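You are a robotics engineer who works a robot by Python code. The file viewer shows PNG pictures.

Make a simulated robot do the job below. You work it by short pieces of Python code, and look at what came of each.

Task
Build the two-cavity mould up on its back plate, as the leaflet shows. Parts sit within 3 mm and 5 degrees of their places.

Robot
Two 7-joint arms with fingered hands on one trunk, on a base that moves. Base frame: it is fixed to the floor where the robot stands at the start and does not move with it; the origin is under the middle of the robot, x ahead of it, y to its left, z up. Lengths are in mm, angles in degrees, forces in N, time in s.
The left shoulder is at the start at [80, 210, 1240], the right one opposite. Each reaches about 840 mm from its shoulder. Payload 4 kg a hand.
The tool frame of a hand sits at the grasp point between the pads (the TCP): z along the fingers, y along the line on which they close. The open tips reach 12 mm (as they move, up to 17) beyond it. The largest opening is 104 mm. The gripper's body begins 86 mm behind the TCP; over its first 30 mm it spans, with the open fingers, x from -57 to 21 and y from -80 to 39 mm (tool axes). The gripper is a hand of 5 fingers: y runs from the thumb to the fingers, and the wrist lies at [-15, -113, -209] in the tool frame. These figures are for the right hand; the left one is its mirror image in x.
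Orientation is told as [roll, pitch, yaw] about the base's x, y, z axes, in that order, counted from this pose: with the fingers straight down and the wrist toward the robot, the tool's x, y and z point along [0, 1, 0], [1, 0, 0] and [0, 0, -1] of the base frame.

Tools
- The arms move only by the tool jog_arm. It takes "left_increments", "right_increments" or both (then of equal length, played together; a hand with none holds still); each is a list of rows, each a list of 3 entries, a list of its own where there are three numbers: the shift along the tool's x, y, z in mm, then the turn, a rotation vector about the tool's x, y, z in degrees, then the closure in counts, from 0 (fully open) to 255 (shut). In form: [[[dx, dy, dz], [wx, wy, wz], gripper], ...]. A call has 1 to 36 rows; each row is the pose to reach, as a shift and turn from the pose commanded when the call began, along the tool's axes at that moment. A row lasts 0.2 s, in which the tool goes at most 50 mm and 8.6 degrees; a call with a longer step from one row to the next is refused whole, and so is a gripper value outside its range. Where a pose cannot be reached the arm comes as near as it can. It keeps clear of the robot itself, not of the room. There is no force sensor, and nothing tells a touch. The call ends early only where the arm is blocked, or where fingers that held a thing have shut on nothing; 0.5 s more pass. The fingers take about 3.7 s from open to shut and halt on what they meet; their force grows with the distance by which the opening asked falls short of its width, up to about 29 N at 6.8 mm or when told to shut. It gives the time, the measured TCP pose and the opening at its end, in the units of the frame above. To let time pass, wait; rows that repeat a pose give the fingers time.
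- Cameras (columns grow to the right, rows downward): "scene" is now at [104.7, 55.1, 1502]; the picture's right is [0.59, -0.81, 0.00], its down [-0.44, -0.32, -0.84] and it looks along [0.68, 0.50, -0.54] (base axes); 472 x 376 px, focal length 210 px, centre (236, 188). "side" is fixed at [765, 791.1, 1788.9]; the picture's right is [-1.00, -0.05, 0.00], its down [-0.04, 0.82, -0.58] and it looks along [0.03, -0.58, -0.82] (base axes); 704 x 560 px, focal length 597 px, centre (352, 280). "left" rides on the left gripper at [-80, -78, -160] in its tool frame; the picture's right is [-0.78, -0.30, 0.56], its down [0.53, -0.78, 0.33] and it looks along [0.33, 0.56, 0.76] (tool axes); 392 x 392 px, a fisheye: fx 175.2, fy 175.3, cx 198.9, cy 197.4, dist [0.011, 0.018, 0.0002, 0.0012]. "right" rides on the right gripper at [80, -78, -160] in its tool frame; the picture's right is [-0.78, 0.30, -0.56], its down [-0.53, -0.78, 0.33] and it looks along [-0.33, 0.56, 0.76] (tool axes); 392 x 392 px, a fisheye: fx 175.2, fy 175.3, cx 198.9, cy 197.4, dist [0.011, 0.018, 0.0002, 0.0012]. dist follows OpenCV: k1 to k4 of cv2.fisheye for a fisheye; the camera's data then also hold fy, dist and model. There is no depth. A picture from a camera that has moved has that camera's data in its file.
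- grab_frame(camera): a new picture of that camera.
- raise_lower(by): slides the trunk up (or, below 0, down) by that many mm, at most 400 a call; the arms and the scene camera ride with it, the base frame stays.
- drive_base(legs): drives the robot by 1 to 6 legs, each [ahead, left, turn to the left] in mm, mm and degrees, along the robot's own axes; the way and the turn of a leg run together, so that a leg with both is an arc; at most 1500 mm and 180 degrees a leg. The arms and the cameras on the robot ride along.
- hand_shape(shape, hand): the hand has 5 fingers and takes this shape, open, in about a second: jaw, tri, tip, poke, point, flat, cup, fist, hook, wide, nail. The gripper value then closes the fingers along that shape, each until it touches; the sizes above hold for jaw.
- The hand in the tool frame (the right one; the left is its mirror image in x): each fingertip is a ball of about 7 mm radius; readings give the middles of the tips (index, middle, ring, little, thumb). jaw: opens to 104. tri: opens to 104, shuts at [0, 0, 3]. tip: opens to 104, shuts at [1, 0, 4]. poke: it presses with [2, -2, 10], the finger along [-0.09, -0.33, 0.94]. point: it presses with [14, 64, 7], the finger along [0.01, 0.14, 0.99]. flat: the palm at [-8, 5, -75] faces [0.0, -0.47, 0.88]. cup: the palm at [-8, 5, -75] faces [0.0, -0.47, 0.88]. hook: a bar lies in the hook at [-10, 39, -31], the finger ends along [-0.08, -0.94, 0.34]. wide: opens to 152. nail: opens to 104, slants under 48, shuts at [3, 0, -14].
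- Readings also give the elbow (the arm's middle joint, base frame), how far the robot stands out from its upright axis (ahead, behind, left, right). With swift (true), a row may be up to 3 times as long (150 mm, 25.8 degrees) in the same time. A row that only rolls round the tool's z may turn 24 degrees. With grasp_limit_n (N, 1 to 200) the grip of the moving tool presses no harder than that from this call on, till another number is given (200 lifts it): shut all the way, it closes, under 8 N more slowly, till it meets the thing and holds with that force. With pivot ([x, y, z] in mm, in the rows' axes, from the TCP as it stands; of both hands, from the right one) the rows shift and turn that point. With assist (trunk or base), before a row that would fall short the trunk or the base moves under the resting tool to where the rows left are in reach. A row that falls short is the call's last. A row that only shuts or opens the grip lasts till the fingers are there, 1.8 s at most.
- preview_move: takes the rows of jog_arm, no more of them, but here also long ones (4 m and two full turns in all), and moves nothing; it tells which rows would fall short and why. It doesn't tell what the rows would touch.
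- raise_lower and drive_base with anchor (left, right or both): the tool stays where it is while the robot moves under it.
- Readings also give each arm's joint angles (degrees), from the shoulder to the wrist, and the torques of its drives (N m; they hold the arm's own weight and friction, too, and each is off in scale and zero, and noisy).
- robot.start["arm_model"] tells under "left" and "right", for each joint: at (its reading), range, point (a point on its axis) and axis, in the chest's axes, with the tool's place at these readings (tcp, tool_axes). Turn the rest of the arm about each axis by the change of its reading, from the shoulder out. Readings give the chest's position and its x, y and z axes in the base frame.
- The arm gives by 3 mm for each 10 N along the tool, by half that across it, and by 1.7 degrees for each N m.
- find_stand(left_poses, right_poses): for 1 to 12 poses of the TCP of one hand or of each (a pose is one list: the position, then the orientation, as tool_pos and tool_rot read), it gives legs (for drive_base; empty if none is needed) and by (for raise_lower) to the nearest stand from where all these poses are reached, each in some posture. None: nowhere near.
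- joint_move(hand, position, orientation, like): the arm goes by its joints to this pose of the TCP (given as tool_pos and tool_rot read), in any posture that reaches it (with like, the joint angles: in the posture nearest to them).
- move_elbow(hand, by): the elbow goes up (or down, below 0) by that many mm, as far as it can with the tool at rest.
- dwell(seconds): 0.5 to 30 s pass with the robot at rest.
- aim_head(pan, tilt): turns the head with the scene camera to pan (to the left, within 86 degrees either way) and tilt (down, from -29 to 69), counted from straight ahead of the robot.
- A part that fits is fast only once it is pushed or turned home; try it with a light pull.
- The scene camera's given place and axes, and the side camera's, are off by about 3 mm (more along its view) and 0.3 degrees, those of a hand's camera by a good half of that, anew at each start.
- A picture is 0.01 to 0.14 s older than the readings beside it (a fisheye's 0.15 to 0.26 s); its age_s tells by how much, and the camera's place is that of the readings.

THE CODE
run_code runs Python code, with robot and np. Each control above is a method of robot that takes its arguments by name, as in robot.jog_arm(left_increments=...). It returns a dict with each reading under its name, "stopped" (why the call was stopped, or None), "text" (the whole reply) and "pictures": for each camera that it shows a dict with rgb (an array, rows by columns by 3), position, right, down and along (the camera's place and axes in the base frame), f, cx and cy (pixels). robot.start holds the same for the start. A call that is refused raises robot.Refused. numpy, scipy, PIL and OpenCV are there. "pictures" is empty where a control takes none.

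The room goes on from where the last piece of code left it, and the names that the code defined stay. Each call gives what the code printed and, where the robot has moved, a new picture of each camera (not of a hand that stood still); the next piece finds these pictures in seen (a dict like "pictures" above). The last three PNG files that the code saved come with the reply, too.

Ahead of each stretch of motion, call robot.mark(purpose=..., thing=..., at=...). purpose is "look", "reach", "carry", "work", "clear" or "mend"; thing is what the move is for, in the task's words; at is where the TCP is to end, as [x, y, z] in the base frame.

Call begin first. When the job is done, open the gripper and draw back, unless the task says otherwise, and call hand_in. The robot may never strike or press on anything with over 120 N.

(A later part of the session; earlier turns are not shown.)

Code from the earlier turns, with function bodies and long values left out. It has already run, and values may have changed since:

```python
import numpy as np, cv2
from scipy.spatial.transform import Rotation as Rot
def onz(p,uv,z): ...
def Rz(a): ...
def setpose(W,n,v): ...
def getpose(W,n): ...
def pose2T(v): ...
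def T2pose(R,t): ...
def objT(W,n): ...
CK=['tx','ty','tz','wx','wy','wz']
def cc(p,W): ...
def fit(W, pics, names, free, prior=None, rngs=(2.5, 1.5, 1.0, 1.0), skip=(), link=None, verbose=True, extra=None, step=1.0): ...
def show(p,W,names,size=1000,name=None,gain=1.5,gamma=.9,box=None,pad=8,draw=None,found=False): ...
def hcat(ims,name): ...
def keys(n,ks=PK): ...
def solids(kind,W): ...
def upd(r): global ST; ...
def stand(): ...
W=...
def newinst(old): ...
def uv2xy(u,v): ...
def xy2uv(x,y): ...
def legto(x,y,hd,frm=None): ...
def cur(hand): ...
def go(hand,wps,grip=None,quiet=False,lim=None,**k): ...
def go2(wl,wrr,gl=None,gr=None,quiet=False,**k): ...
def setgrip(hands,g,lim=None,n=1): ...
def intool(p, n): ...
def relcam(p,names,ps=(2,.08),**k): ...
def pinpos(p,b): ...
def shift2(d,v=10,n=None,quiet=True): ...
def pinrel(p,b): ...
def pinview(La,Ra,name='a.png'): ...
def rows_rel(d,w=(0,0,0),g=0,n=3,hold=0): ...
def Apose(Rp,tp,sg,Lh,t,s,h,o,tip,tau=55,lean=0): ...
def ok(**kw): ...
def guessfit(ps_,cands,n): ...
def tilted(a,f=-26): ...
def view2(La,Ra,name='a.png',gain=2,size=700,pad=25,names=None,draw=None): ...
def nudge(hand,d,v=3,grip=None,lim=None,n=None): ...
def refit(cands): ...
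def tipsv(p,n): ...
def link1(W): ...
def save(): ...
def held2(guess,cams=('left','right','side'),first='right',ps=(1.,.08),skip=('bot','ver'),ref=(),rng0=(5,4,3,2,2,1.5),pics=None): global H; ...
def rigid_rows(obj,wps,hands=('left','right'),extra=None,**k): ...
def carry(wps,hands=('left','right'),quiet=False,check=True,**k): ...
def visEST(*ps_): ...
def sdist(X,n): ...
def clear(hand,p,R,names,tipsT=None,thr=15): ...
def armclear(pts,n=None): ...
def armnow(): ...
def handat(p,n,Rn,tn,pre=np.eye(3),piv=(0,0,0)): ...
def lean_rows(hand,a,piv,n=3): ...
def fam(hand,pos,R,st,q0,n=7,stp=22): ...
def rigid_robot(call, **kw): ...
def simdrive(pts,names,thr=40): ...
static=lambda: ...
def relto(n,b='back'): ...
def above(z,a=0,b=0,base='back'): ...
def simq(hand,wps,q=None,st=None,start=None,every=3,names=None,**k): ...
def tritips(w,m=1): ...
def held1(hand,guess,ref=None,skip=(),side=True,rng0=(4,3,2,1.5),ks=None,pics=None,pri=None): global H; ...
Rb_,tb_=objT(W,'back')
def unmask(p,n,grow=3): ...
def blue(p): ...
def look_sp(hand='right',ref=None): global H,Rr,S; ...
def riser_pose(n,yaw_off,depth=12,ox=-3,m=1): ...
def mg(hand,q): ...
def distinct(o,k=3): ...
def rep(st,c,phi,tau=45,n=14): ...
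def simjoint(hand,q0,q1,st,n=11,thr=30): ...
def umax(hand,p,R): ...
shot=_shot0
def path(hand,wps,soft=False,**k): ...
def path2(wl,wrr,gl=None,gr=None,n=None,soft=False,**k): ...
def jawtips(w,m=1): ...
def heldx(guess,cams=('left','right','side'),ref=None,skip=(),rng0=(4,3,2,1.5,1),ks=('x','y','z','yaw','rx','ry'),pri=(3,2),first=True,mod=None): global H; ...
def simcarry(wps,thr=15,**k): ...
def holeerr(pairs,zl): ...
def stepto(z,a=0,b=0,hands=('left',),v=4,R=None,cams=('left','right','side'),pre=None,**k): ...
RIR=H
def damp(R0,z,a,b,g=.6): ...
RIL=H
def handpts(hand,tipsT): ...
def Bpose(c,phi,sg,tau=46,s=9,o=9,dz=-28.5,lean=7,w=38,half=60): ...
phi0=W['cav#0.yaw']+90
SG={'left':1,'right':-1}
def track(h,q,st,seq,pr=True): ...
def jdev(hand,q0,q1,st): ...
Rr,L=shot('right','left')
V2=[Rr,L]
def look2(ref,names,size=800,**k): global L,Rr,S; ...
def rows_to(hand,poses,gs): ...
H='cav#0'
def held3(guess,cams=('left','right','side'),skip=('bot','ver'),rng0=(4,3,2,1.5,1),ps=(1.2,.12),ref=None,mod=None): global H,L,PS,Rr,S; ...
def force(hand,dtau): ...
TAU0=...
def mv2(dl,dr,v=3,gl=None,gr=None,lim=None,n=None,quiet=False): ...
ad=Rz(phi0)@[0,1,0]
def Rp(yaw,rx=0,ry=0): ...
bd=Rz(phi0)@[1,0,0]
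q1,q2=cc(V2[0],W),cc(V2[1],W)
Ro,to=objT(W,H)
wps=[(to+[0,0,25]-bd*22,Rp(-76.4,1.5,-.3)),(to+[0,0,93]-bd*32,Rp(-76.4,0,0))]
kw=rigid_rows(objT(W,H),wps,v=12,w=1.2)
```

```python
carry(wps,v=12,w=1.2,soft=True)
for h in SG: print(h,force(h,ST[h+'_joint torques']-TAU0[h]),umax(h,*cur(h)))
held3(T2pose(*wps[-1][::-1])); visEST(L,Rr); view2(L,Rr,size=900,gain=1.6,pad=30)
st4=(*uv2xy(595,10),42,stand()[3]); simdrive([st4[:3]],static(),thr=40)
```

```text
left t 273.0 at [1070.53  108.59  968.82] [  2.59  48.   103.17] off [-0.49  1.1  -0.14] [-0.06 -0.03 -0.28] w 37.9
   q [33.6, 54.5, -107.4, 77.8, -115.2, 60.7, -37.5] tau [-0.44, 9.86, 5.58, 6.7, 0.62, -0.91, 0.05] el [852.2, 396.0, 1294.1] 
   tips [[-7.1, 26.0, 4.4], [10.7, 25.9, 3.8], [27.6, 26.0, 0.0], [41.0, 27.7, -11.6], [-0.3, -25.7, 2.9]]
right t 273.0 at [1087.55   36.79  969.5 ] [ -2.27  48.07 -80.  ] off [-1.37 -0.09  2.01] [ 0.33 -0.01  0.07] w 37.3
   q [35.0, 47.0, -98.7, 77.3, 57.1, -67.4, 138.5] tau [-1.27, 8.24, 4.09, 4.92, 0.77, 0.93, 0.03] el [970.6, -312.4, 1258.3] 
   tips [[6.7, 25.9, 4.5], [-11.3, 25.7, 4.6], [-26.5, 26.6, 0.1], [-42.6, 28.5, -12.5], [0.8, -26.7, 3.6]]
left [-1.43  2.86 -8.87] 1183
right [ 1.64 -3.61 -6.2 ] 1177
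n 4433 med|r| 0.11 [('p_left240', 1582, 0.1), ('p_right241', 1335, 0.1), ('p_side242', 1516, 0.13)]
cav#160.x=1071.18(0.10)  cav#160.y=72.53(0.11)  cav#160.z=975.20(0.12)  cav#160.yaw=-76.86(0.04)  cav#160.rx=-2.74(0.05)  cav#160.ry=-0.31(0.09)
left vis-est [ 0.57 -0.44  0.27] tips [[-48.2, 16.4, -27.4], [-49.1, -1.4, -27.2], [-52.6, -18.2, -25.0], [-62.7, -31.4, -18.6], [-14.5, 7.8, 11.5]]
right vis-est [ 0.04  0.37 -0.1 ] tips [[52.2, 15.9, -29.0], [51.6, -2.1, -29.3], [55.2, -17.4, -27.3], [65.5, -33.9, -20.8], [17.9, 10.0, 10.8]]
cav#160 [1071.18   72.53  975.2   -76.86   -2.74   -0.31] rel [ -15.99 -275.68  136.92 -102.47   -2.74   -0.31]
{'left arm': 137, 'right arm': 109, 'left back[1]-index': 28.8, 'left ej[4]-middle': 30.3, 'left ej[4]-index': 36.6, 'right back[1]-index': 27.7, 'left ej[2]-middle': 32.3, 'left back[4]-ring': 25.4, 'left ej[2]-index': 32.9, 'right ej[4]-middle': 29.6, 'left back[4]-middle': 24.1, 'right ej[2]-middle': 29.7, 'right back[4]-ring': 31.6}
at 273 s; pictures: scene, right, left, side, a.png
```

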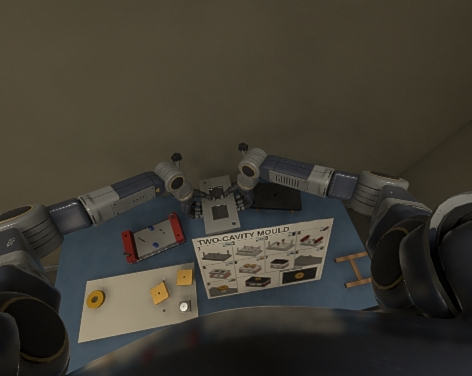

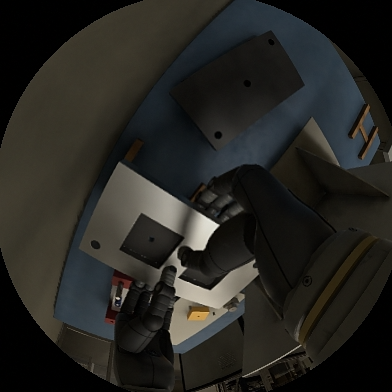

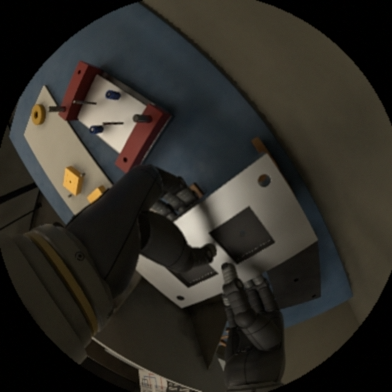

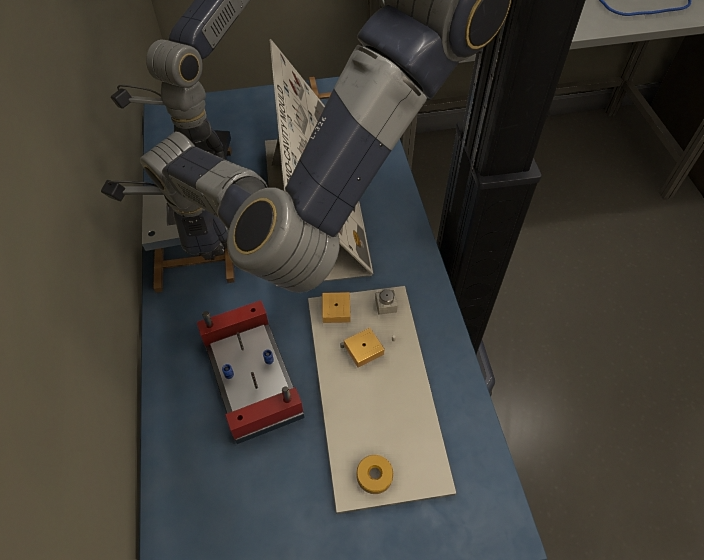

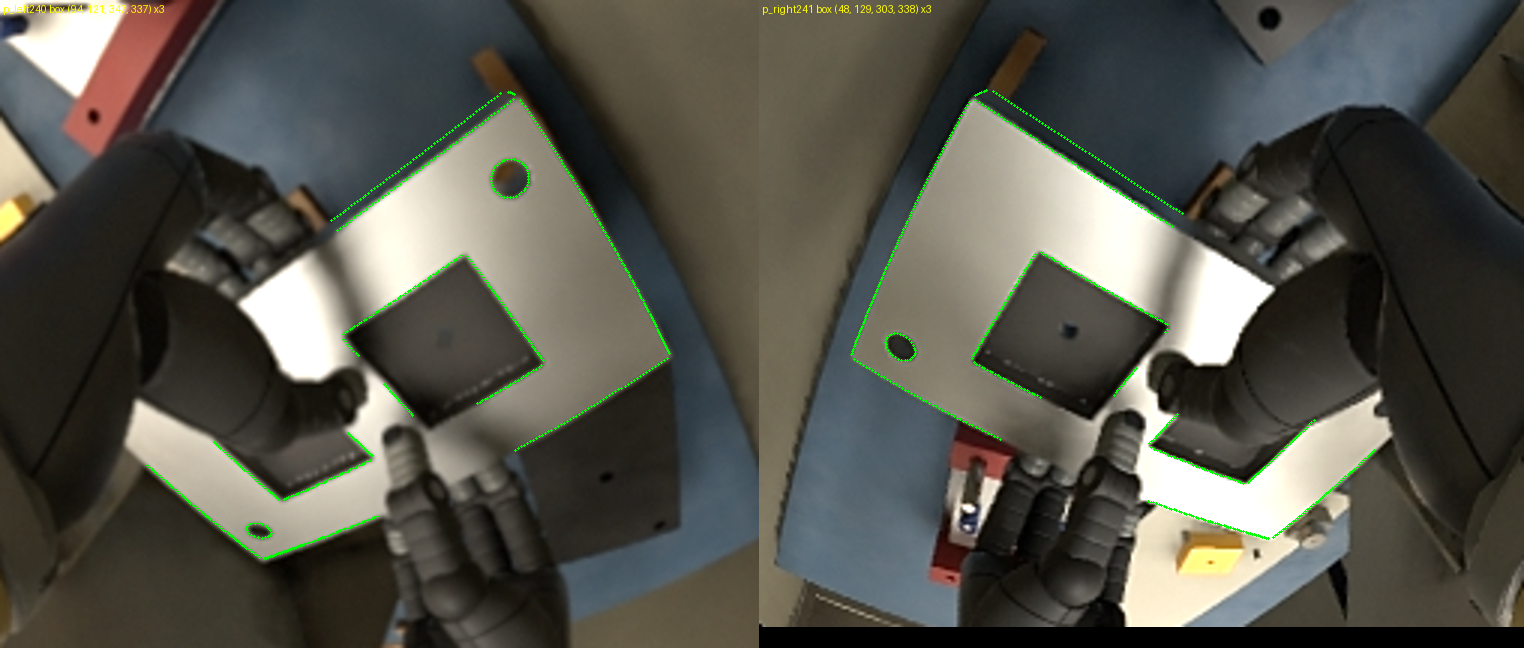

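```python
g=rigid_robot(robot.drive_base,legs=[legto(*st4[:3])]); armnow()
H=newinst(H); setpose(W,H,g)
L,Rr,S=shot('left','right','side')
for p,b in ((L,(1.0,.8,0,.2,-.22,.15)),(Rr,(0,0,1.5,0,0,0))):
    for k,x in zip(CK,b): W[p['id']+'.'+k]=x
fit(W,[L,Rr],[H],keys(H),rngs=(5,4,3,2,1.5,1),skip=('bot','ver'))
for p in (L,Rr): print(tipsv(p,H).round(1).tolist())
Ro,to=objT(W,H); tU=above(128)[0]; wps=[(tU+[0,0,6],Rb_)]
kw=rigid_rows((Ro,to),wps,v=14,w=3.3); print(len(kw['left_increments'])); print(robot.preview_move(**kw)['text'][:700])
def simrows(kw,every=4):
    for h in SG:
        if h+'_increments' not in kw: continue
        p0,Rc=cur(h); rows=kw[h+'_increments']
        track(h,np.array(ST[h+'_joint angles']),stand(),[(str(i) if i%every==0 or i==len(rows)-1 else '',(p0+Rc@rw[0],Rc@Rot.from_rotvec(rw[1],degrees=True).as_matrix())) for i,rw in enumerate(rows)])
simrows(kw)
```

```text
stand (571.8, 152.5, 42.4, 1463.8) uv [591.65  12.74]
left arm-leaflet 377; right arm-leaflet 128; 
n 1117 med|r| 0.14 [('p_left243', 578, 0.13), ('p_right244', 539, 0.15)]
cav#161.x=886.66(0.05)  cav#161.y=443.82(0.05)  cav#161.z=974.98(0.06)  cav#161.yaw=-46.23(0.04)  cav#161.rx=-2.25(0.04)  cav#161.ry=-1.11(0.08)
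[[-49.9, 15.3, -25.0], [-50.4, -1.8, -25.2], [-53.0, -17.8, -23.8], [-64.4, -34.0, -15.7], [-15.3, 7.8, 13.0]]
[[51.9, 15.6, -28.9], [52.1, -1.9, -29.7], [54.6, -19.0, -27.9], [66.3, -33.5, -21.1], [18.8, 10.3, 10.8]]
23
every row is in reach
left fingertips at the last pose, as now bent (base frame): [[918.0, 318.0, 949.0], [924.0, 302.0, 949.0], [929.0, 286.0, 950.0], [926.0, 267.0, 958.0], [951.0, 326.0, 987.0]]
right fingertips at the last pose, as now bent (base frame): [[1005.0, 363.0, 947.0], [1013.0, 348.0, 946.0], [1022.0, 334.0, 948.0], [1038.0, 325.0, 955.0], [978.0, 344.0, 987.0]]
   left 0 [  32.   54. -107.   76. -115.   61.  -36.] 0.0 el [664. 461.] 1294.0 leaf 375 umax 1023
   left 4 [  30.   51. -106.   81. -124.   62.  -15.] 0.0 el [666. 448.] 1279.0 leaf 335 umax 1000
   left 8 [  26.   46. -104.   82. -133.   65.    6.] 0.0 el [673. 427.] 1261.0 leaf 291 umax 984
   left 12 [  18.   42.  -99.   82. -141.   69.   25.] 0.0 el [687. 398.] 1244.0 leaf 246 umax 990
   left 16 [   6.   40.  -92.   78. -146.   72.   43.] 0.0 el [707. 363.] 1234.0 leaf 199 umax 997
   left 20 [  -8.   40.  -84.   72. -148.   75.   60.] 0.0 el [734. 323.] 1234.0 leaf 154 umax 1004
   left 22 [ -13.   41.  -81.   68. -148.   75.   66.] 0.0 el [744. 307.] 1236.0 leaf 138 umax 1007
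   right 0 [ 34.  48. -98.  75.  59. -67. 135.] 0.0 el [ 984. -173.] 1263.0 leaf 131 umax 1132
   right 4 [ 34.  50. -98.  70.  65. -68. 116.] 0.0 el [ 993. -175.] 1274.0 leaf 145 umax 1148
   right 8 [ 33.  53. -97.  65.  70. -69.  98.] 0.0 el [1001. -171.] 1284.0 leaf 158 umax 1156
   right 12 [ 31.  55. -97.  61.  73. -70.  81.] 0.0 el [1008. -164.] 1292.0 leaf 170 umax 1167
   right 16 [ 29.  56. -97.  56.  76. -72.  66.] 0.0 el [1013. -155.] 1298.0 leaf 179 umax 1183
   right 20 [ 28.  57. -97.  53.  77. -73.  51.] 0.0 el [1017. -147.] 1304.0 leaf 187 umax 1194
   right 22 [ 27.  58. -97.  52.  77. -73.  46.] 0.0 el [1019. -145.] 1306.0 leaf 189 umax 1197
at 281 s; pictures: scene, right, left, side
```

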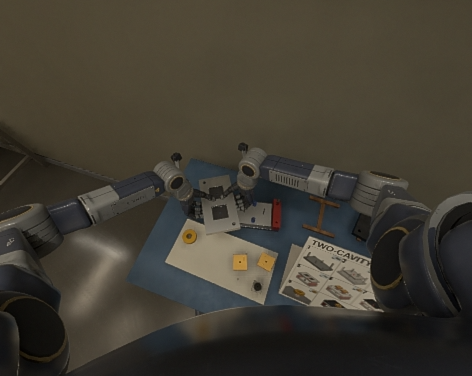

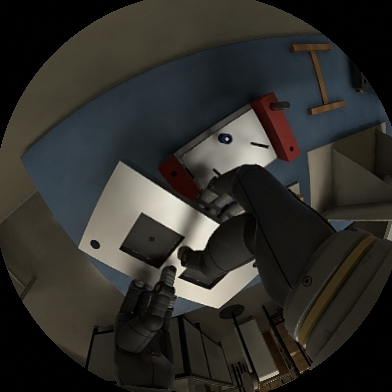

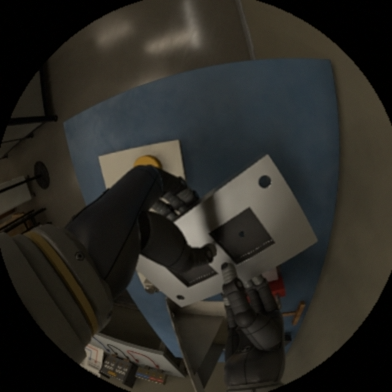

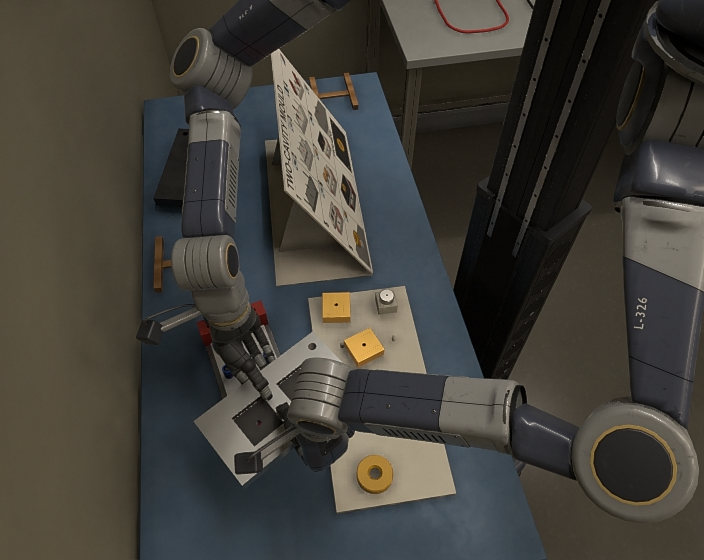

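```python
W[H+'.rx']=-1.5; W[H+'.ry']=-.3; Ro,to=objT(W,H)
for h in SG: print(h,Ro.T@(cur(h)[0]-to))
tM=(to+tU+[0,0,8])/2; RM=Rp(-10)
carry([(tM,RM)],v=14,w=3.3,soft=True,quiet=True)
REF=['back','mat','ins#A0','ins#B0','ring#0','table',RIR,RIL,'ej']
held3(T2pose(RM,tM),rng0=(6,5,4,3,2,1.5,1)); visEST(L,Rr); view2(L,Rr,size=900,gain=1.6,pad=30)
for h in SG: print(h,ST[h+'_joint angles'])
```

```text
left [-35.38   8.09  -4.17]
right [38.47  8.73 -5.23]
left t 283.8 at [895.01 398.4  969.96] [  0.21  47.53 168.89] off [ 1.9  -1.64 -0.5 ] [0.05 0.12 0.26] w 37.6
right t 283.8 at [967.13 387.76 970.54] [ -0.14  48.65 -10.99] off [ 1.17 -0.08  1.14] [-0.05  0.19  0.14] w 38.0
n 3229 med|r| 0.12 [('p_left246', 1112, 0.12), ('p_right247', 935, 0.1), ('p_side248', 1182, 0.13)]
cav#162.x=928.34(0.07)  cav#162.y=384.55(0.09)  cav#162.z=976.31(0.17)  cav#162.yaw=-8.93(0.04)  cav#162.rx=-0.72(0.05)  cav#162.ry=0.18(0.09)
left vis-est [ 1.97 -1.52  0.31] tips [[-48.4, 15.8, -27.5], [-49.3, -1.7, -27.5], [-53.1, -19.1, -24.9], [-63.9, -33.7, -18.2], [-14.6, 7.5, 11.2]]
right vis-est [ 0.49 -0.12 -0.56] tips [[52.2, 15.0, -29.4], [50.9, -2.4, -29.1], [54.2, -19.2, -27.2], [64.7, -33.8, -19.2], [17.3, 10.5, 10.8]]
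cav#162 [928.34 384.55 976.31  -8.93  -0.72   0.18] rel [ -9.95  67.44 138.02 -34.54  -0.72   0.18]
left [22.1, 43.3, -102.6, 84.5, -140.6, 67.4, 20.8]
right [33.9, 54.0, -97.9, 65.7, 70.8, -69.7, 89.3]
at 284 s; pictures: scene, right, left, side, a.png
```

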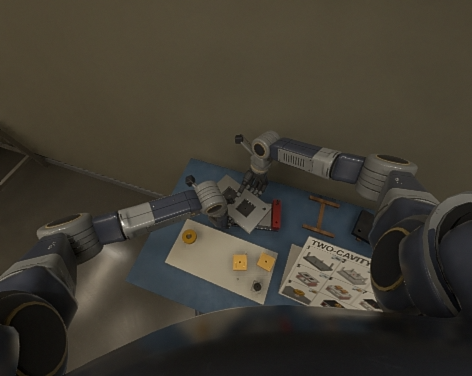

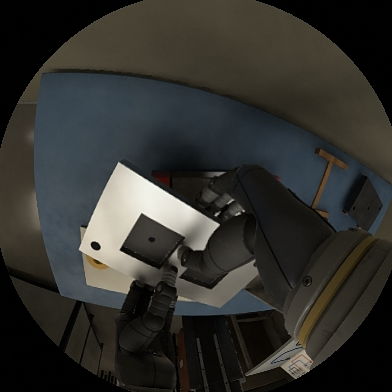

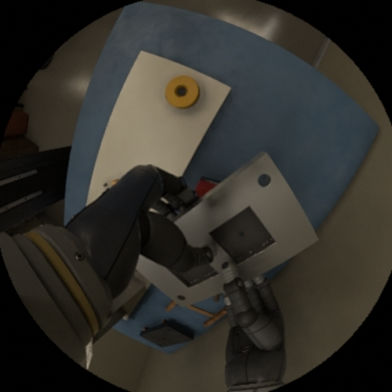

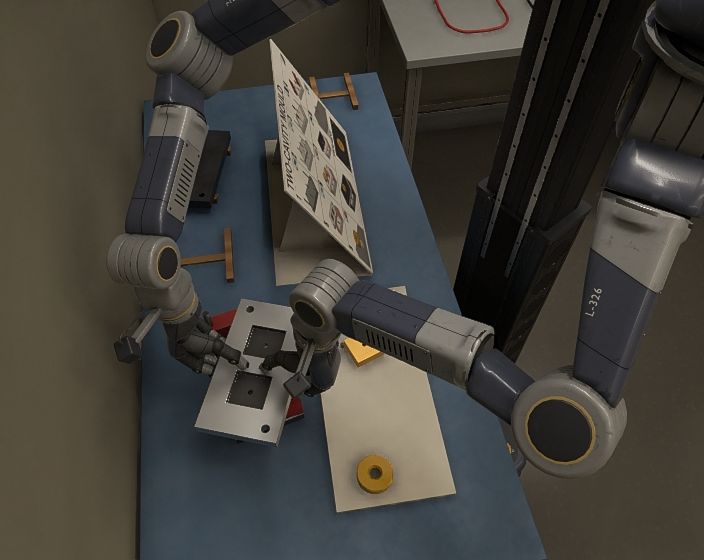

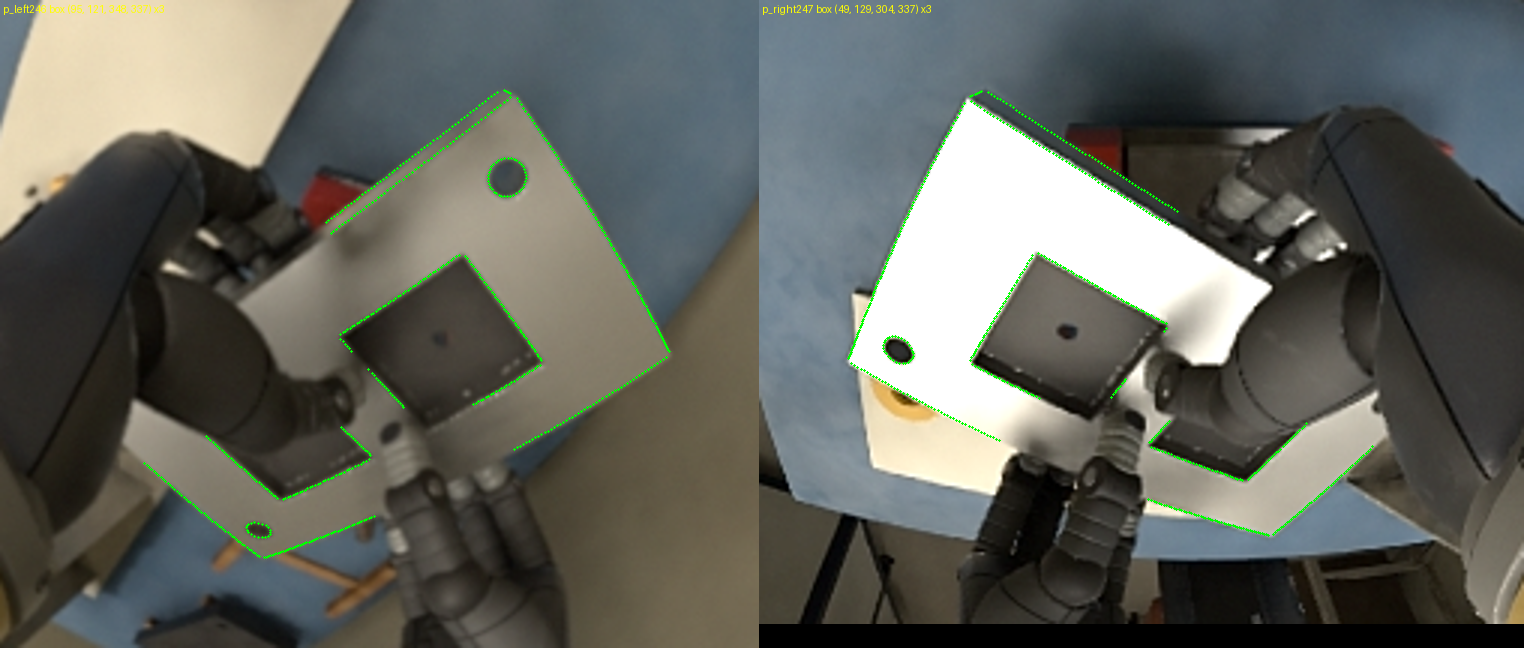

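```python
W[H+'.rx']*=.5; Ro,to=objT(W,H)
wps=[(above(127)[0],Rb_),(above(105)[0],Rb_)]
kw=rigid_rows((Ro,to),wps+[(above(55)[0],Rb_)],v=14,w=3.3,blend=12); print(robot.preview_move(**kw)['text'][:100]); simrows(kw,every=6)
carry(wps,v=13,w=3.3,soft=True,quiet=True,blend=12); armnow()
held3(T2pose(Rb_,wps[-1][0]),rng0=(5,4,3,2,1.5,1)); visEST(L,Rr)
PC=[((-40,93),(-40,93)),((40,-93),(40,-93))]; holeerr(PC,-20)
hcat([show(p,W,[H,'back',RIL,RIR],size=660,gain=1.6) for p in (L,Rr,S)],'a.png')
for h in SG: print(h,ST[h+'_joint angles'],ST[h+'_joint torques'],umax(h,*cur(h)))
```

```text
every row is in reach
left fingertips at the last pose, as now bent (base frame): [[916.0, 320.0, 86
   left 0 [  20.   43. -101.   82. -140.   67.   22.] 0.0 el [685. 404.] 1248.0 leaf 253 umax 991
   left 6 [   3.   39.  -91.   76. -148.   72.   47.] 0.0 el [713. 353.] 1232.0 leaf 184 umax 1000
   left 12 [ -15.   39.  -82.   63. -150.   69.   65.] 0.0 el [738. 301.] 1229.0 leaf 122 umax 1008
   left 16 [ -20.   38.  -81.   52. -149.   60.   64.] 0.0 el [737. 284.] 1224.0 leaf 108 umax 1008
   right 0 [ 32.  54. -97.  63.  72. -70.  86.] 0.0 el [1006. -168.] 1290.0 leaf 167 umax 1160
   right 6 [ 29.  56. -97.  56.  75. -71.  63.] 0.0 el [1014. -154.] 1298.0 leaf 179 umax 1183
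   right 12 [ 25.  55. -98.  46.  77. -69.  45.] 0.0 el [1011. -134.] 1292.0 leaf 171 umax 1192
   right 16 [ 17.  51. -95.  33.  79. -64.  38.] 0.0 el [ 996. -106.] 1275.0 leaf 148 umax 1192
left t 287.2 at [929.96 319.86 936.9 ] [  -0.35   47.78 -157.13] off [-2.19 -0.76 -0.6 ] [0.02 0.   0.01] w 37.5
right t 287.2 at [995.89 352.36 937.8 ] [ 0.53 48.2  24.15] off [-0.56 -0.18  1.34] [ 0.1  -0.15  0.18] w 37.0
left arm-leaflet 123; right arm-leaflet 171; 
n 3879 med|r| 0.11 [('p_left249', 1433, 0.11), ('p_right250', 1018, 0.11), ('p_side251', 1428, 0.11)]
cav#163.x=965.37(0.07)  cav#163.y=327.57(0.09)  cav#163.z=942.95(0.15)  cav#163.yaw=25.76(0.03)  cav#163.rx=-0.12(0.05)  cav#163.ry=0.03(0.10)
left vis-est [-0.06 -0.72 -0.01] tips [[-48.4, 15.0, -27.2], [-49.4, -2.2, -27.4], [-53.7, -18.7, -24.6], [-64.3, -33.1, -18.5], [-14.8, 6.9, 11.3]]
right vis-est [-0.42 -0.28 -0.55] tips [[51.2, 14.8, -27.2], [51.4, -2.6, -28.8], [53.9, -18.5, -25.9], [64.2, -34.7, -19.6], [17.7, 10.3, 11.0]]
cav#163 [965.37 327.57 942.95  25.76  -0.12   0.03] rel [ -1.17   0.05 104.67   0.15  -0.12   0.03]
hole-pin [[-1.43, -0.1, 84.49], [-0.94, 0.11, 84.85]]
left [-12.8, 39.6, -85.7, 65.6, -149.3, 69.7, 67.4] [0.9, 13.39, 4.52, 6.31, -1.11, -0.44, -0.01] 1007
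right [26.7, 55.0, -98.4, 50.7, 75.0, -69.8, 47.5] [-0.98, 10.82, 2.77, 3.06, 1.05, -0.89, 0.15] 1191
at 287 s; pictures: scene, right, left, side, a.png
```

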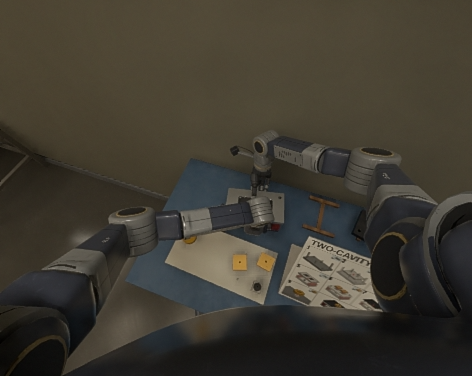

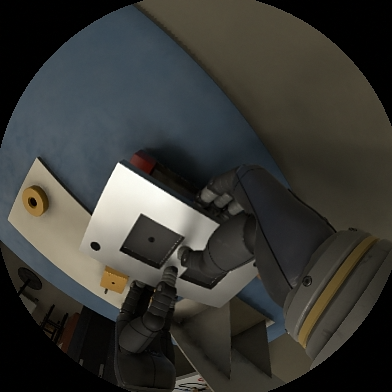

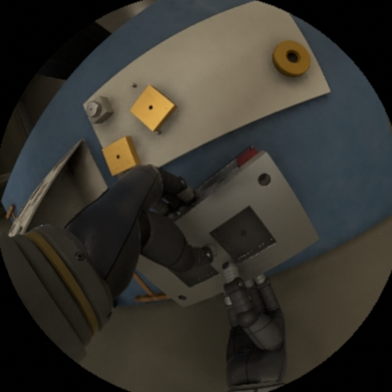

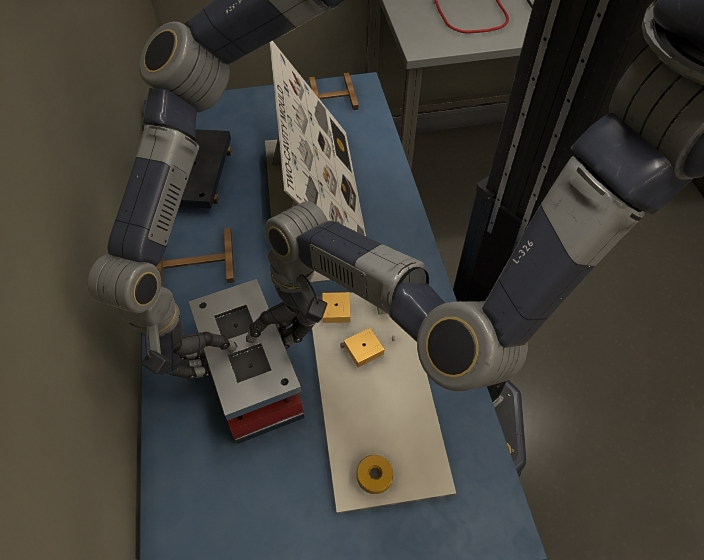

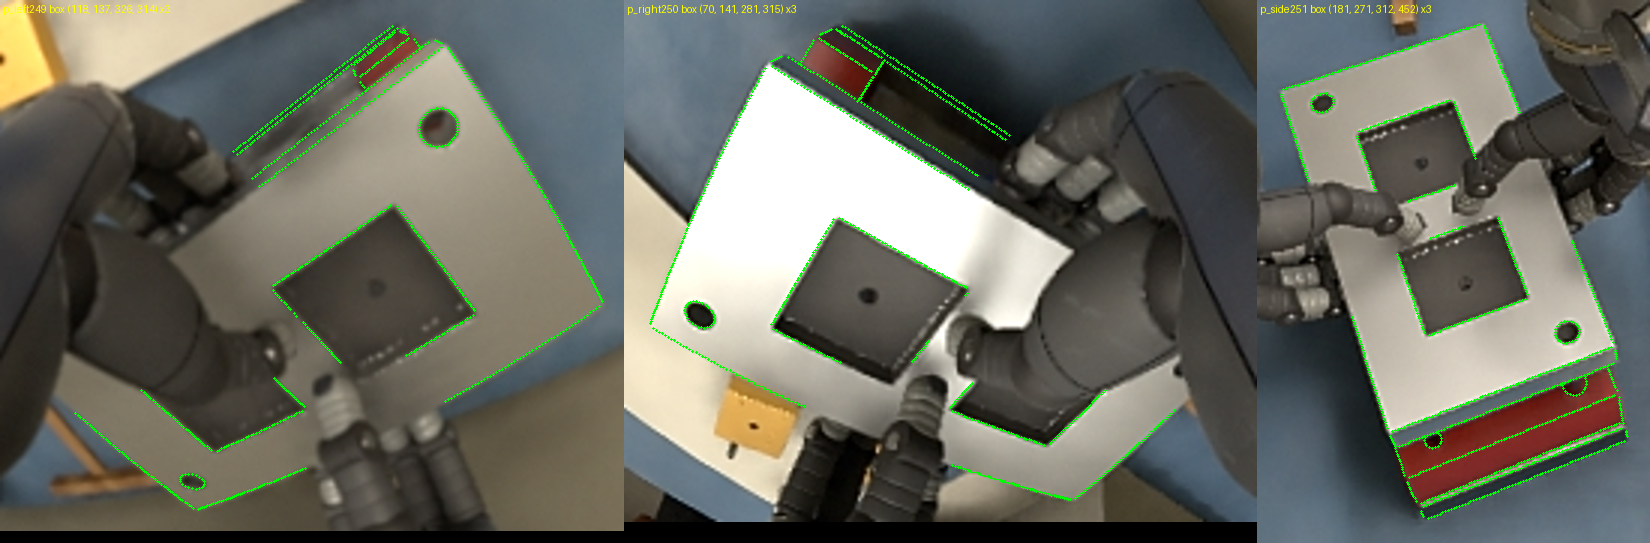

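```python
def step2(z,a=.1,b=.35,pre=None,v=3,gt=.5,gy=1.,extra=None,show_=True):
    W[H+'.rx']*=gt; W[H+'.ry']*=gt
    yw=W['back.yaw']+180*round((W[H+'.yaw']-W['back.yaw'])/180); W[H+'.yaw']=yw+(W[H+'.yaw']-yw)*gy; R=Rp(yw); t=above(z,a,b)[0]
    carry(([(above(pre,a,b)[0],R)] if pre else [])+[(t,R)],v=v,w=1,soft=True,quiet=True,blend=0,check=False,extra=extra)
    held3(T2pose(R,t),rng0=(4,3,2,1.5,1)); visEST(L,Rr); e=holeerr(PC,-20)
    for h in SG: print(h,ST[h+'_joint torques'])
    if show_: hcat([show(p,W,[H,'back',RIL,RIR],size=660,gain=1.6) for p in (L,Rr,S)],'a.png')
    return e
e=step2(100.5)
if np.hypot(e[:,0]-.1,e[:,1]-.35).max()<1.1: e=step2(93.5,pre=99.5,v=2.5,gy=.7)
```

```text
left t 288.5 at [932.36 320.37 933.2 ] [  -0.32   47.79 -157.14] off [ 0.15 -0.14  0.12] [-0.06 -0.04  0.13] w 38.0
right t 288.5 at [998.   353.65 932.97] [ 0.59 48.23 24.2 ] off [1.11 0.71 0.68] [ 0.02 -0.06  0.27] w 38.0
n 3866 med|r| 0.11 [('p_left252', 1428, 0.11), ('p_right253', 1023, 0.12), ('p_side254', 1415, 0.11)]
cav#164.x=966.72(0.07)  cav#164.y=327.42(0.09)  cav#164.z=938.99(0.15)  cav#164.yaw=25.48(0.03)  cav#164.rx=0.13(0.05)  cav#164.ry=0.02(0.10)
left vis-est [ 0.1  -0.53  0.15] tips [[-48.5, 15.1, -27.3], [-49.4, -2.0, -27.4], [-53.1, -19.2, -25.5], [-63.6, -33.0, -18.3], [-14.8, 7.4, 11.3]]
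right vis-est [-0.48 -0.42 -0.27] tips [[52.4, 14.9, -28.5], [51.5, -1.7, -29.0], [54.9, -18.8, -26.5], [64.4, -35.8, -19.3], [17.7, 11.3, 10.8]]
cav#164 [966.72 327.42 938.99  25.48   0.13   0.02] rel [ -0.02  -0.68 100.71  -0.13   0.13   0.02]
hole-pin [[0.17, -0.54, 80.93], [-0.23, -0.72, 80.49]]
left [1.14, 12.8, 4.15, 6.42, -1.0, -0.43, 0.02]
right [-0.88, 11.06, 2.92, 2.18, 0.85, -0.92, 0.09]
at 288 s; pictures: scene, right, left, side, a.png
```

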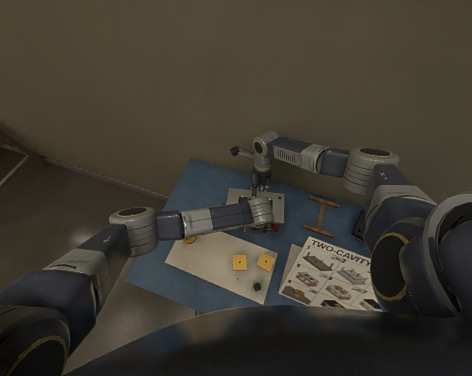

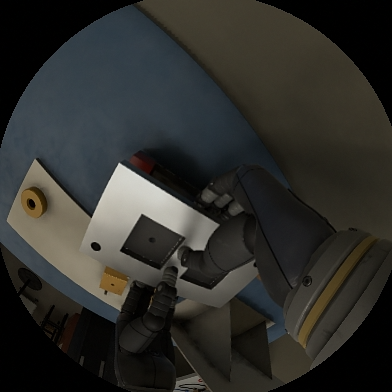

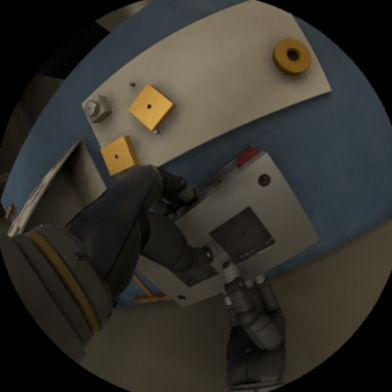

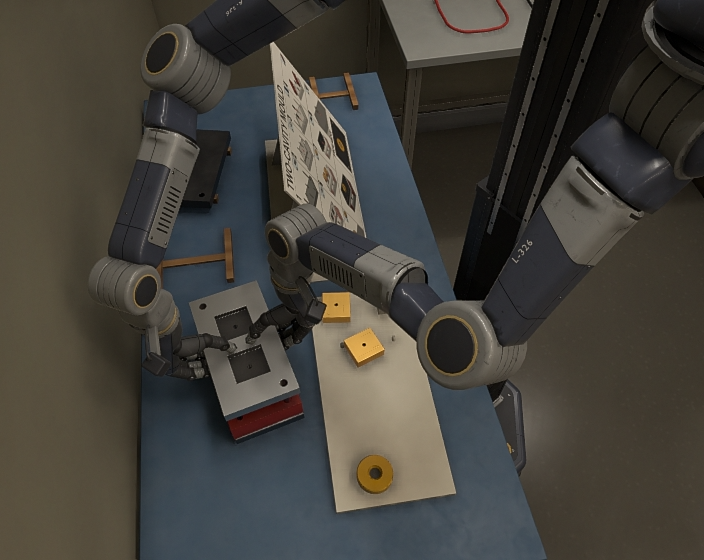

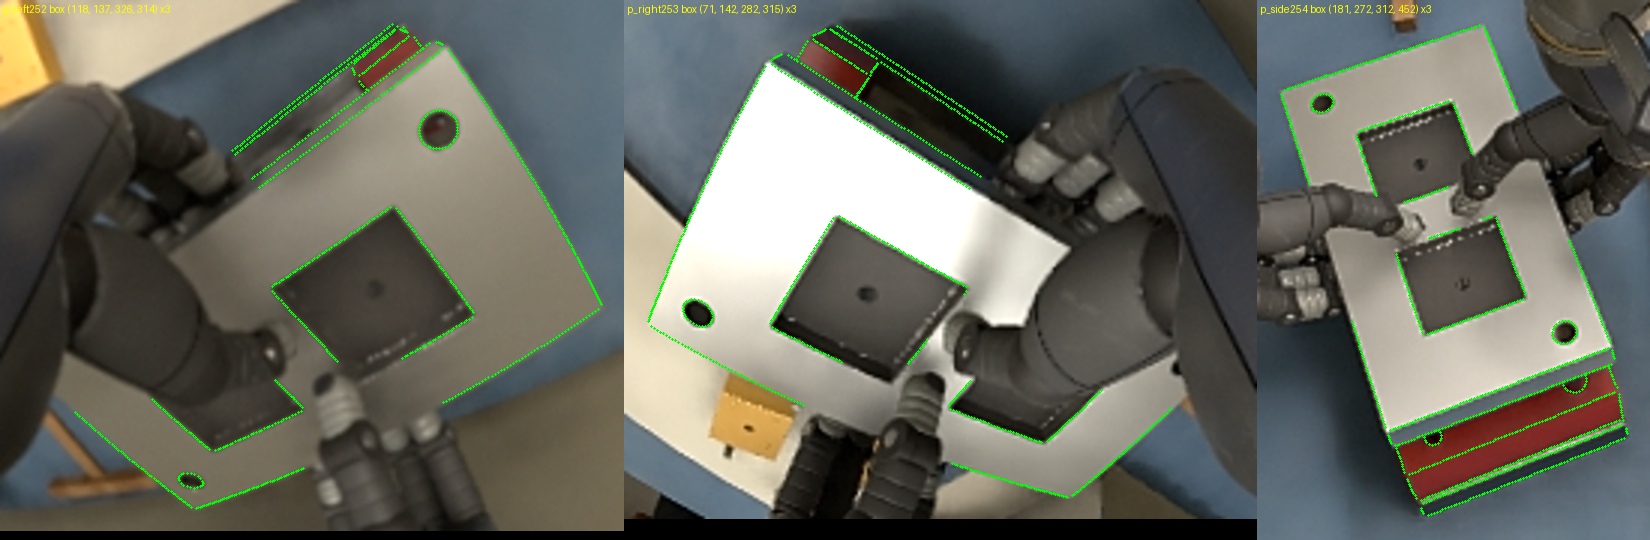

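```python
e=step2(93.5,b=.2,pre=99.7,v=2.2,gy=.6)
```

```text
left t 289.9 at [931.11 321.23 924.55] [  -0.28   47.72 -157.24] off [-1.01  0.51 -1.51] [-0.04  0.07 -0.14] w 38.5
right t 289.9 at [996.83 354.96 924.87] [ 0.74 48.16 24.36] off [ 0.27  1.28 -0.22] [ 0.18 -0.02  0.14] w 37.4
n 3809 med|r| 0.11 [('p_left255', 1392, 0.11), ('p_right256', 1024, 0.12), ('p_side257', 1393, 0.11)]
cav#165.x=966.27(0.07)  cav#165.y=328.40(0.09)  cav#165.z=931.21(0.15)  cav#165.yaw=25.62(0.03)  cav#165.rx=0.27(0.05)  cav#165.ry=0.04(0.10)
left vis-est [ 0.57 -0.1   0.03] tips [[-48.2, 15.0, -27.3], [-49.1, -2.2, -27.4], [-52.9, -19.3, -25.5], [-63.3, -36.3, -18.0], [-14.4, 7.2, 11.2]]
right vis-est [ 0.14  0.15 -0.19] tips [[53.3, 15.9, -29.0], [52.1, -1.5, -28.7], [54.2, -18.7, -27.2], [63.6, -36.5, -19.0], [18.3, 11.5, 11.1]]
cav#165 [966.27 328.4  931.21  25.62   0.27   0.04] rel [-0.    0.4  92.92  0.02  0.27  0.04]
hole-pin [[-0.05, 0.48, 73.39], [0.01, 0.51, 72.46]]
left [1.77, 13.01, 3.77, 6.62, -1.3, -0.48, 0.02]
right [-0.66, 10.71, 2.55, 2.62, 1.02, -1.22, 0.07]
at 290 s; pictures: scene, right, left, side, a.png
```

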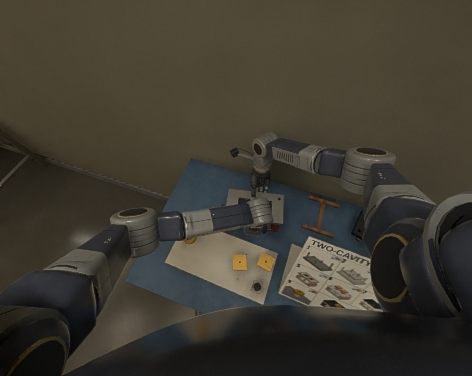

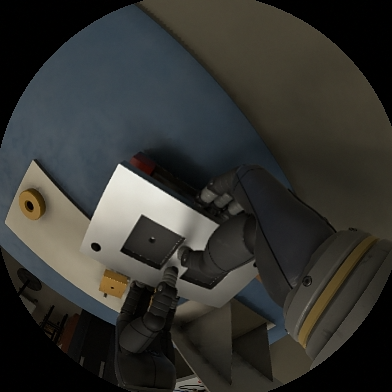

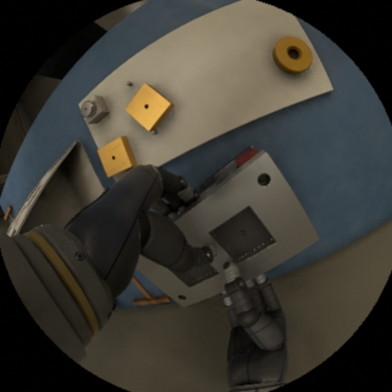

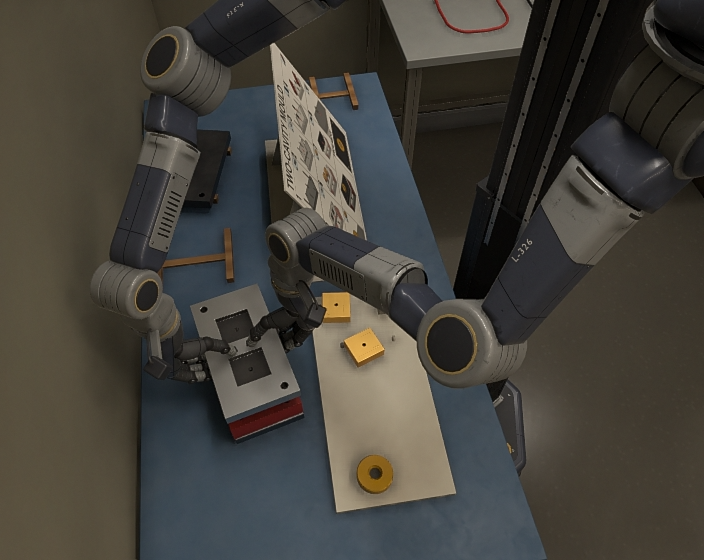

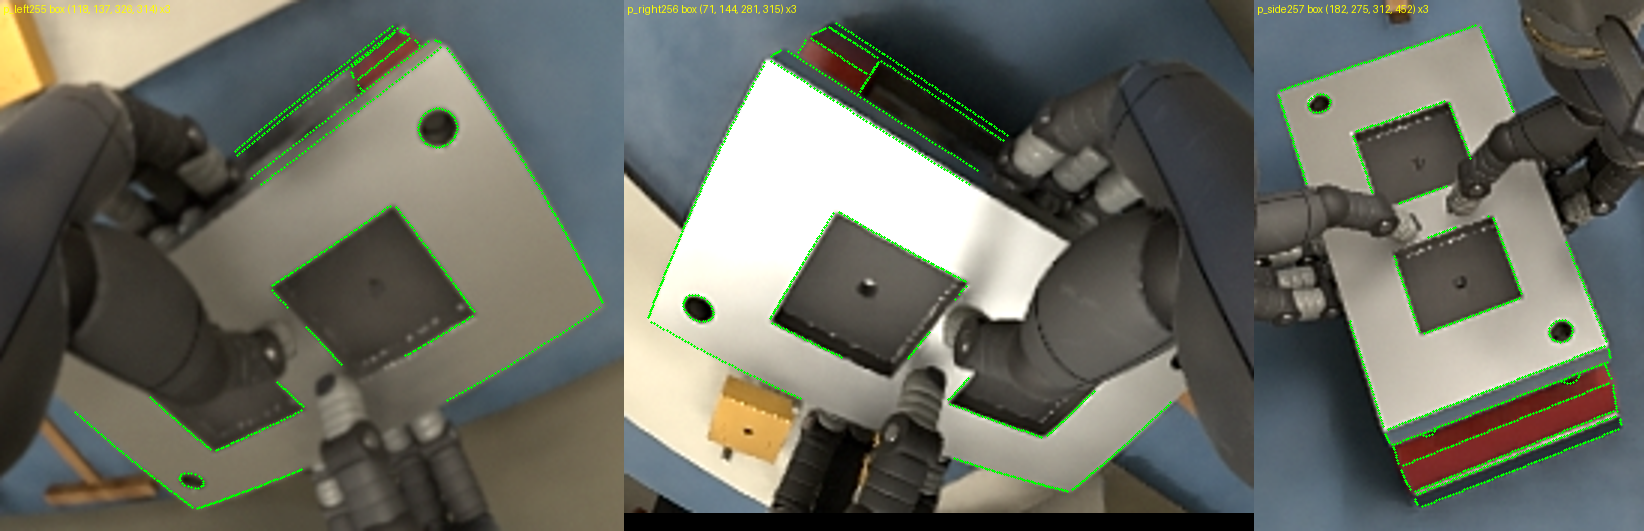

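```python
e=step2(81,b=.4,v=2.5,gy=.5,extra={'left':(-3,0,0),'right':(.5,0,0)})
```

```text
left t 291.8 at [928.7  319.47 914.34] [  -0.17   47.99 -157.07] off [-0.98 -0.09  0.8 ] [ 0.13 -0.15  0.02] w 38.7
right t 291.8 at [997.29 354.49 914.56] [ 0.4  48.42 24.02] off [-0.07 -0.09  1.68] [-0.09  0.21 -0.  ] w 37.5
n 3783 med|r| 0.11 [('p_left258', 1403, 0.11), ('p_right259', 985, 0.12), ('p_side260', 1395, 0.1)]
cav#166.x=966.03(0.06)  cav#166.y=328.29(0.09)  cav#166.z=919.96(0.15)  cav#166.yaw=25.48(0.03)  cav#166.rx=0.16(0.05)  cav#166.ry=0.73(0.10)
left vis-est [1.28 0.95 1.04] tips [[-50.0, 14.5, -26.5], [-50.2, -1.9, -27.4], [-53.4, -17.7, -25.4], [-63.8, -37.8, -18.6], [-16.1, 7.6, 11.8]]
right vis-est [-0.36 -0.35 -0.74] tips [[53.5, 15.1, -28.0], [52.8, -1.6, -28.8], [56.0, -16.8, -26.0], [64.6, -37.6, -18.5], [18.5, 11.4, 10.6]]
cav#166 [966.03 328.29 919.96  25.48   0.16   0.73] rel [-0.27  0.41 81.67 -0.12  0.16  0.73]
hole-pin [[-0.33, 0.55, 62.44], [-0.73, 0.39, 60.91]]
left [1.39, 12.25, 3.93, 6.35, -0.95, -0.25, 0.07]
right [-0.43, 11.45, 2.37, 2.12, 0.65, -1.2, 0.13]
at 292 s; pictures: scene, right, left, side, a.png
```

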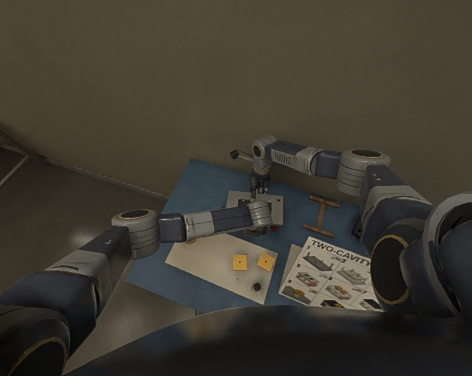

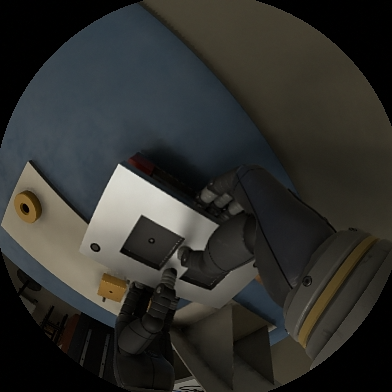

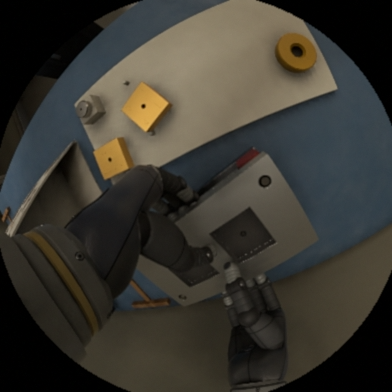

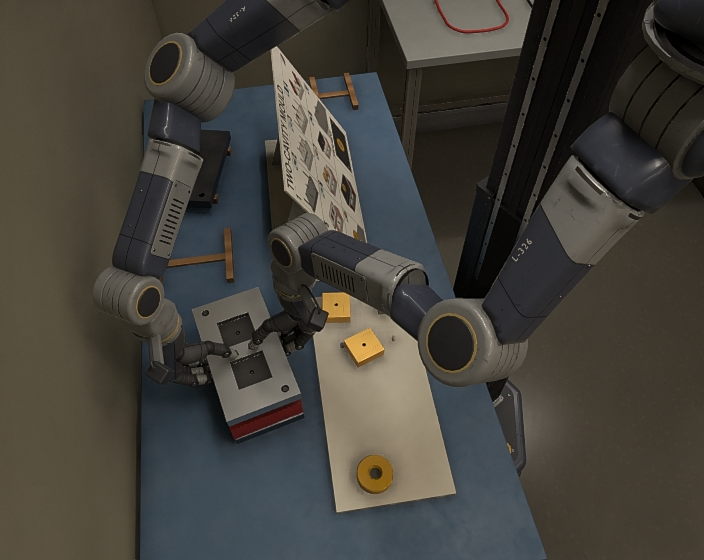

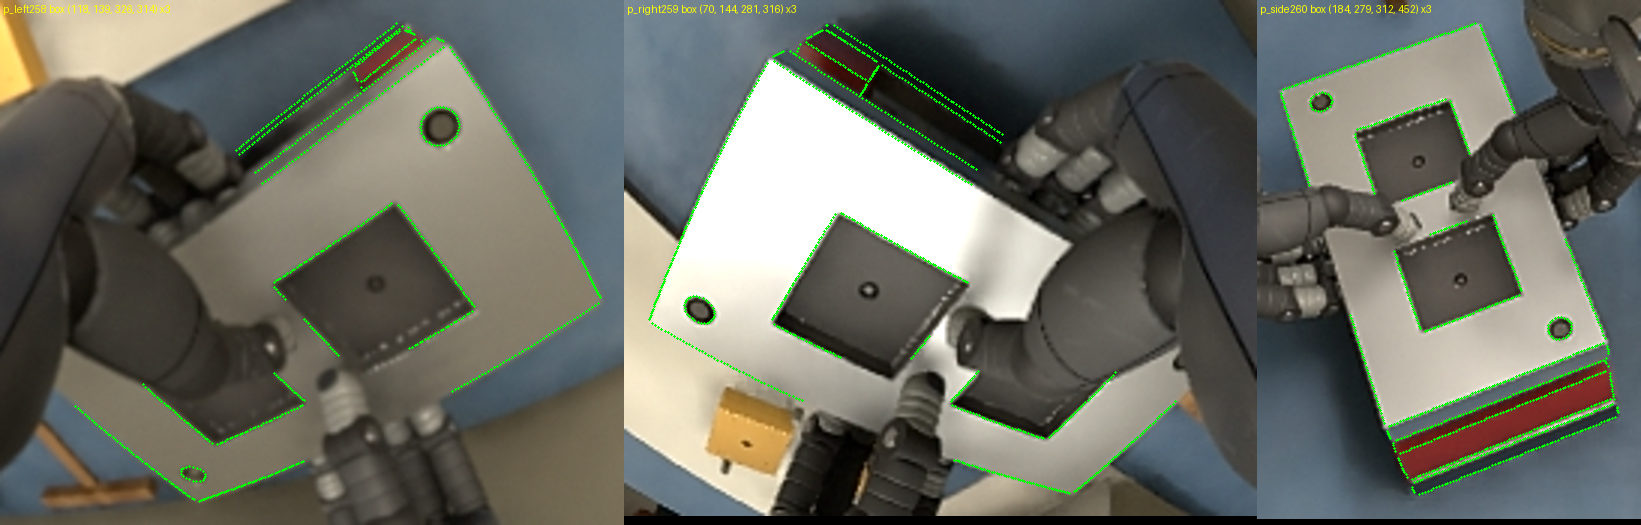

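```python
e=step2(69,a=-.2,b=.4,v=3,gy=.3,gt=.8,extra={'left':(-2,0,0),'right':(.7,0,0)},show_=False)
r_=relto(H)
if abs(r_[2]-69)<2 and np.abs(r_[4:]).max()<1.2: e=step2(59.5,a=r_[0],b=r_[1],v=2.5,gy=0,gt=.3)
```

```text
left t 293.7 at [928.96 320.3  900.75] [   0.3    48.41 -156.64] off [ 0.07  0.68 -1.1 ] [-0.19 -0.03  0.05] w 37.6
right t 293.7 at [997.45 353.82 901.65] [-0.05 48.19 23.81] off [-0.28 -0.74  1.13] [-0.38  0.38  0.08] w 37.8
n 3848 med|r| 0.11 [('p_left261', 1413, 0.11), ('p_right262', 1022, 0.13), ('p_side263', 1413, 0.1)]
cav#167.x=965.71(0.06)  cav#167.y=328.45(0.08)  cav#167.z=906.45(0.13)  cav#167.yaw=25.47(0.03)  cav#167.rx=-0.93(0.05)  cav#167.ry=-0.00(0.10)
left vis-est [ 1.06  0.52 -0.45] tips [[-49.1, 14.9, -27.3], [-50.7, -1.6, -27.3], [-53.9, -17.5, -25.5], [-63.1, -37.5, -17.2], [-16.4, 7.5, 11.8]]
right vis-est [-0.01 -0.34 -0.77] tips [[54.5, 15.6, -28.0], [53.2, -1.9, -28.5], [56.5, -17.1, -25.9], [63.6, -37.7, -19.0], [19.3, 10.4, 11.4]]
cav#167 [965.71 328.45 906.45  25.47  -0.93  -0.  ] rel [-0.49  0.69 68.16 -0.14 -0.93 -0.  ]
hole-pin [[-0.26, 0.45, 46.66], [-0.72, 0.28, 49.67]]
left [1.16, 11.81, 3.58, 6.13, -0.7, 0.09, 0.03]
right [-0.38, 11.76, 2.17, 1.77, 0.43, -1.28, 0.08]
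left t 295.4 at [928.   320.1  892.81] [   0.16   48.45 -156.72] off [-1.97 -0.33  0.48] [-0.26 -0.14  0.06] w 38.2
right t 295.4 at [997.76 354.45 894.18] [ 0.28 47.78 23.8 ] off [0.17 0.51 2.6 ] [-0.11 -0.18 -0.2 ] w 37.3
n 3781 med|r| 0.12 [('p_left264', 1375, 0.12), ('p_right265', 1025, 0.13), ('p_side266', 1381, 0.1)]
cav#168.x=965.80(0.06)  cav#168.y=328.10(0.08)  cav#168.z=900.26(0.13)  cav#168.yaw=25.50(0.04)  cav#168.rx=-0.05(0.05)  cav#168.ry=0.17(0.10)
left vis-est [ 0.37 -0.3   1.34] tips [[-47.6, 14.8, -27.0], [-51.0, -1.8, -28.3], [-54.0, -19.2, -24.1], [-64.1, -37.2, -18.4], [-16.9, 7.8, 10.8]]
right vis-est [-0.11 -0.2   0.  ] tips [[52.8, 15.8, -28.9], [53.4, -2.0, -29.7], [55.8, -18.4, -26.5], [64.3, -37.2, -20.3], [19.2, 11.1, 9.8]]
cav#168 [965.8  328.1  900.26  25.5   -0.05   0.17] rel [-0.56  0.34 61.97 -0.11 -0.05  0.17]
hole-pin [[-0.44, 0.4, 42.01], [-0.8, 0.24, 41.94]]
left [0.55, 10.68, 2.76, 5.74, -0.31, -0.06, 0.02]
right [-0.52, 10.55, 1.66, 1.67, 0.37, -0.88, 0.1]
at 295 s; pictures: scene, right, left, side, a.png
```

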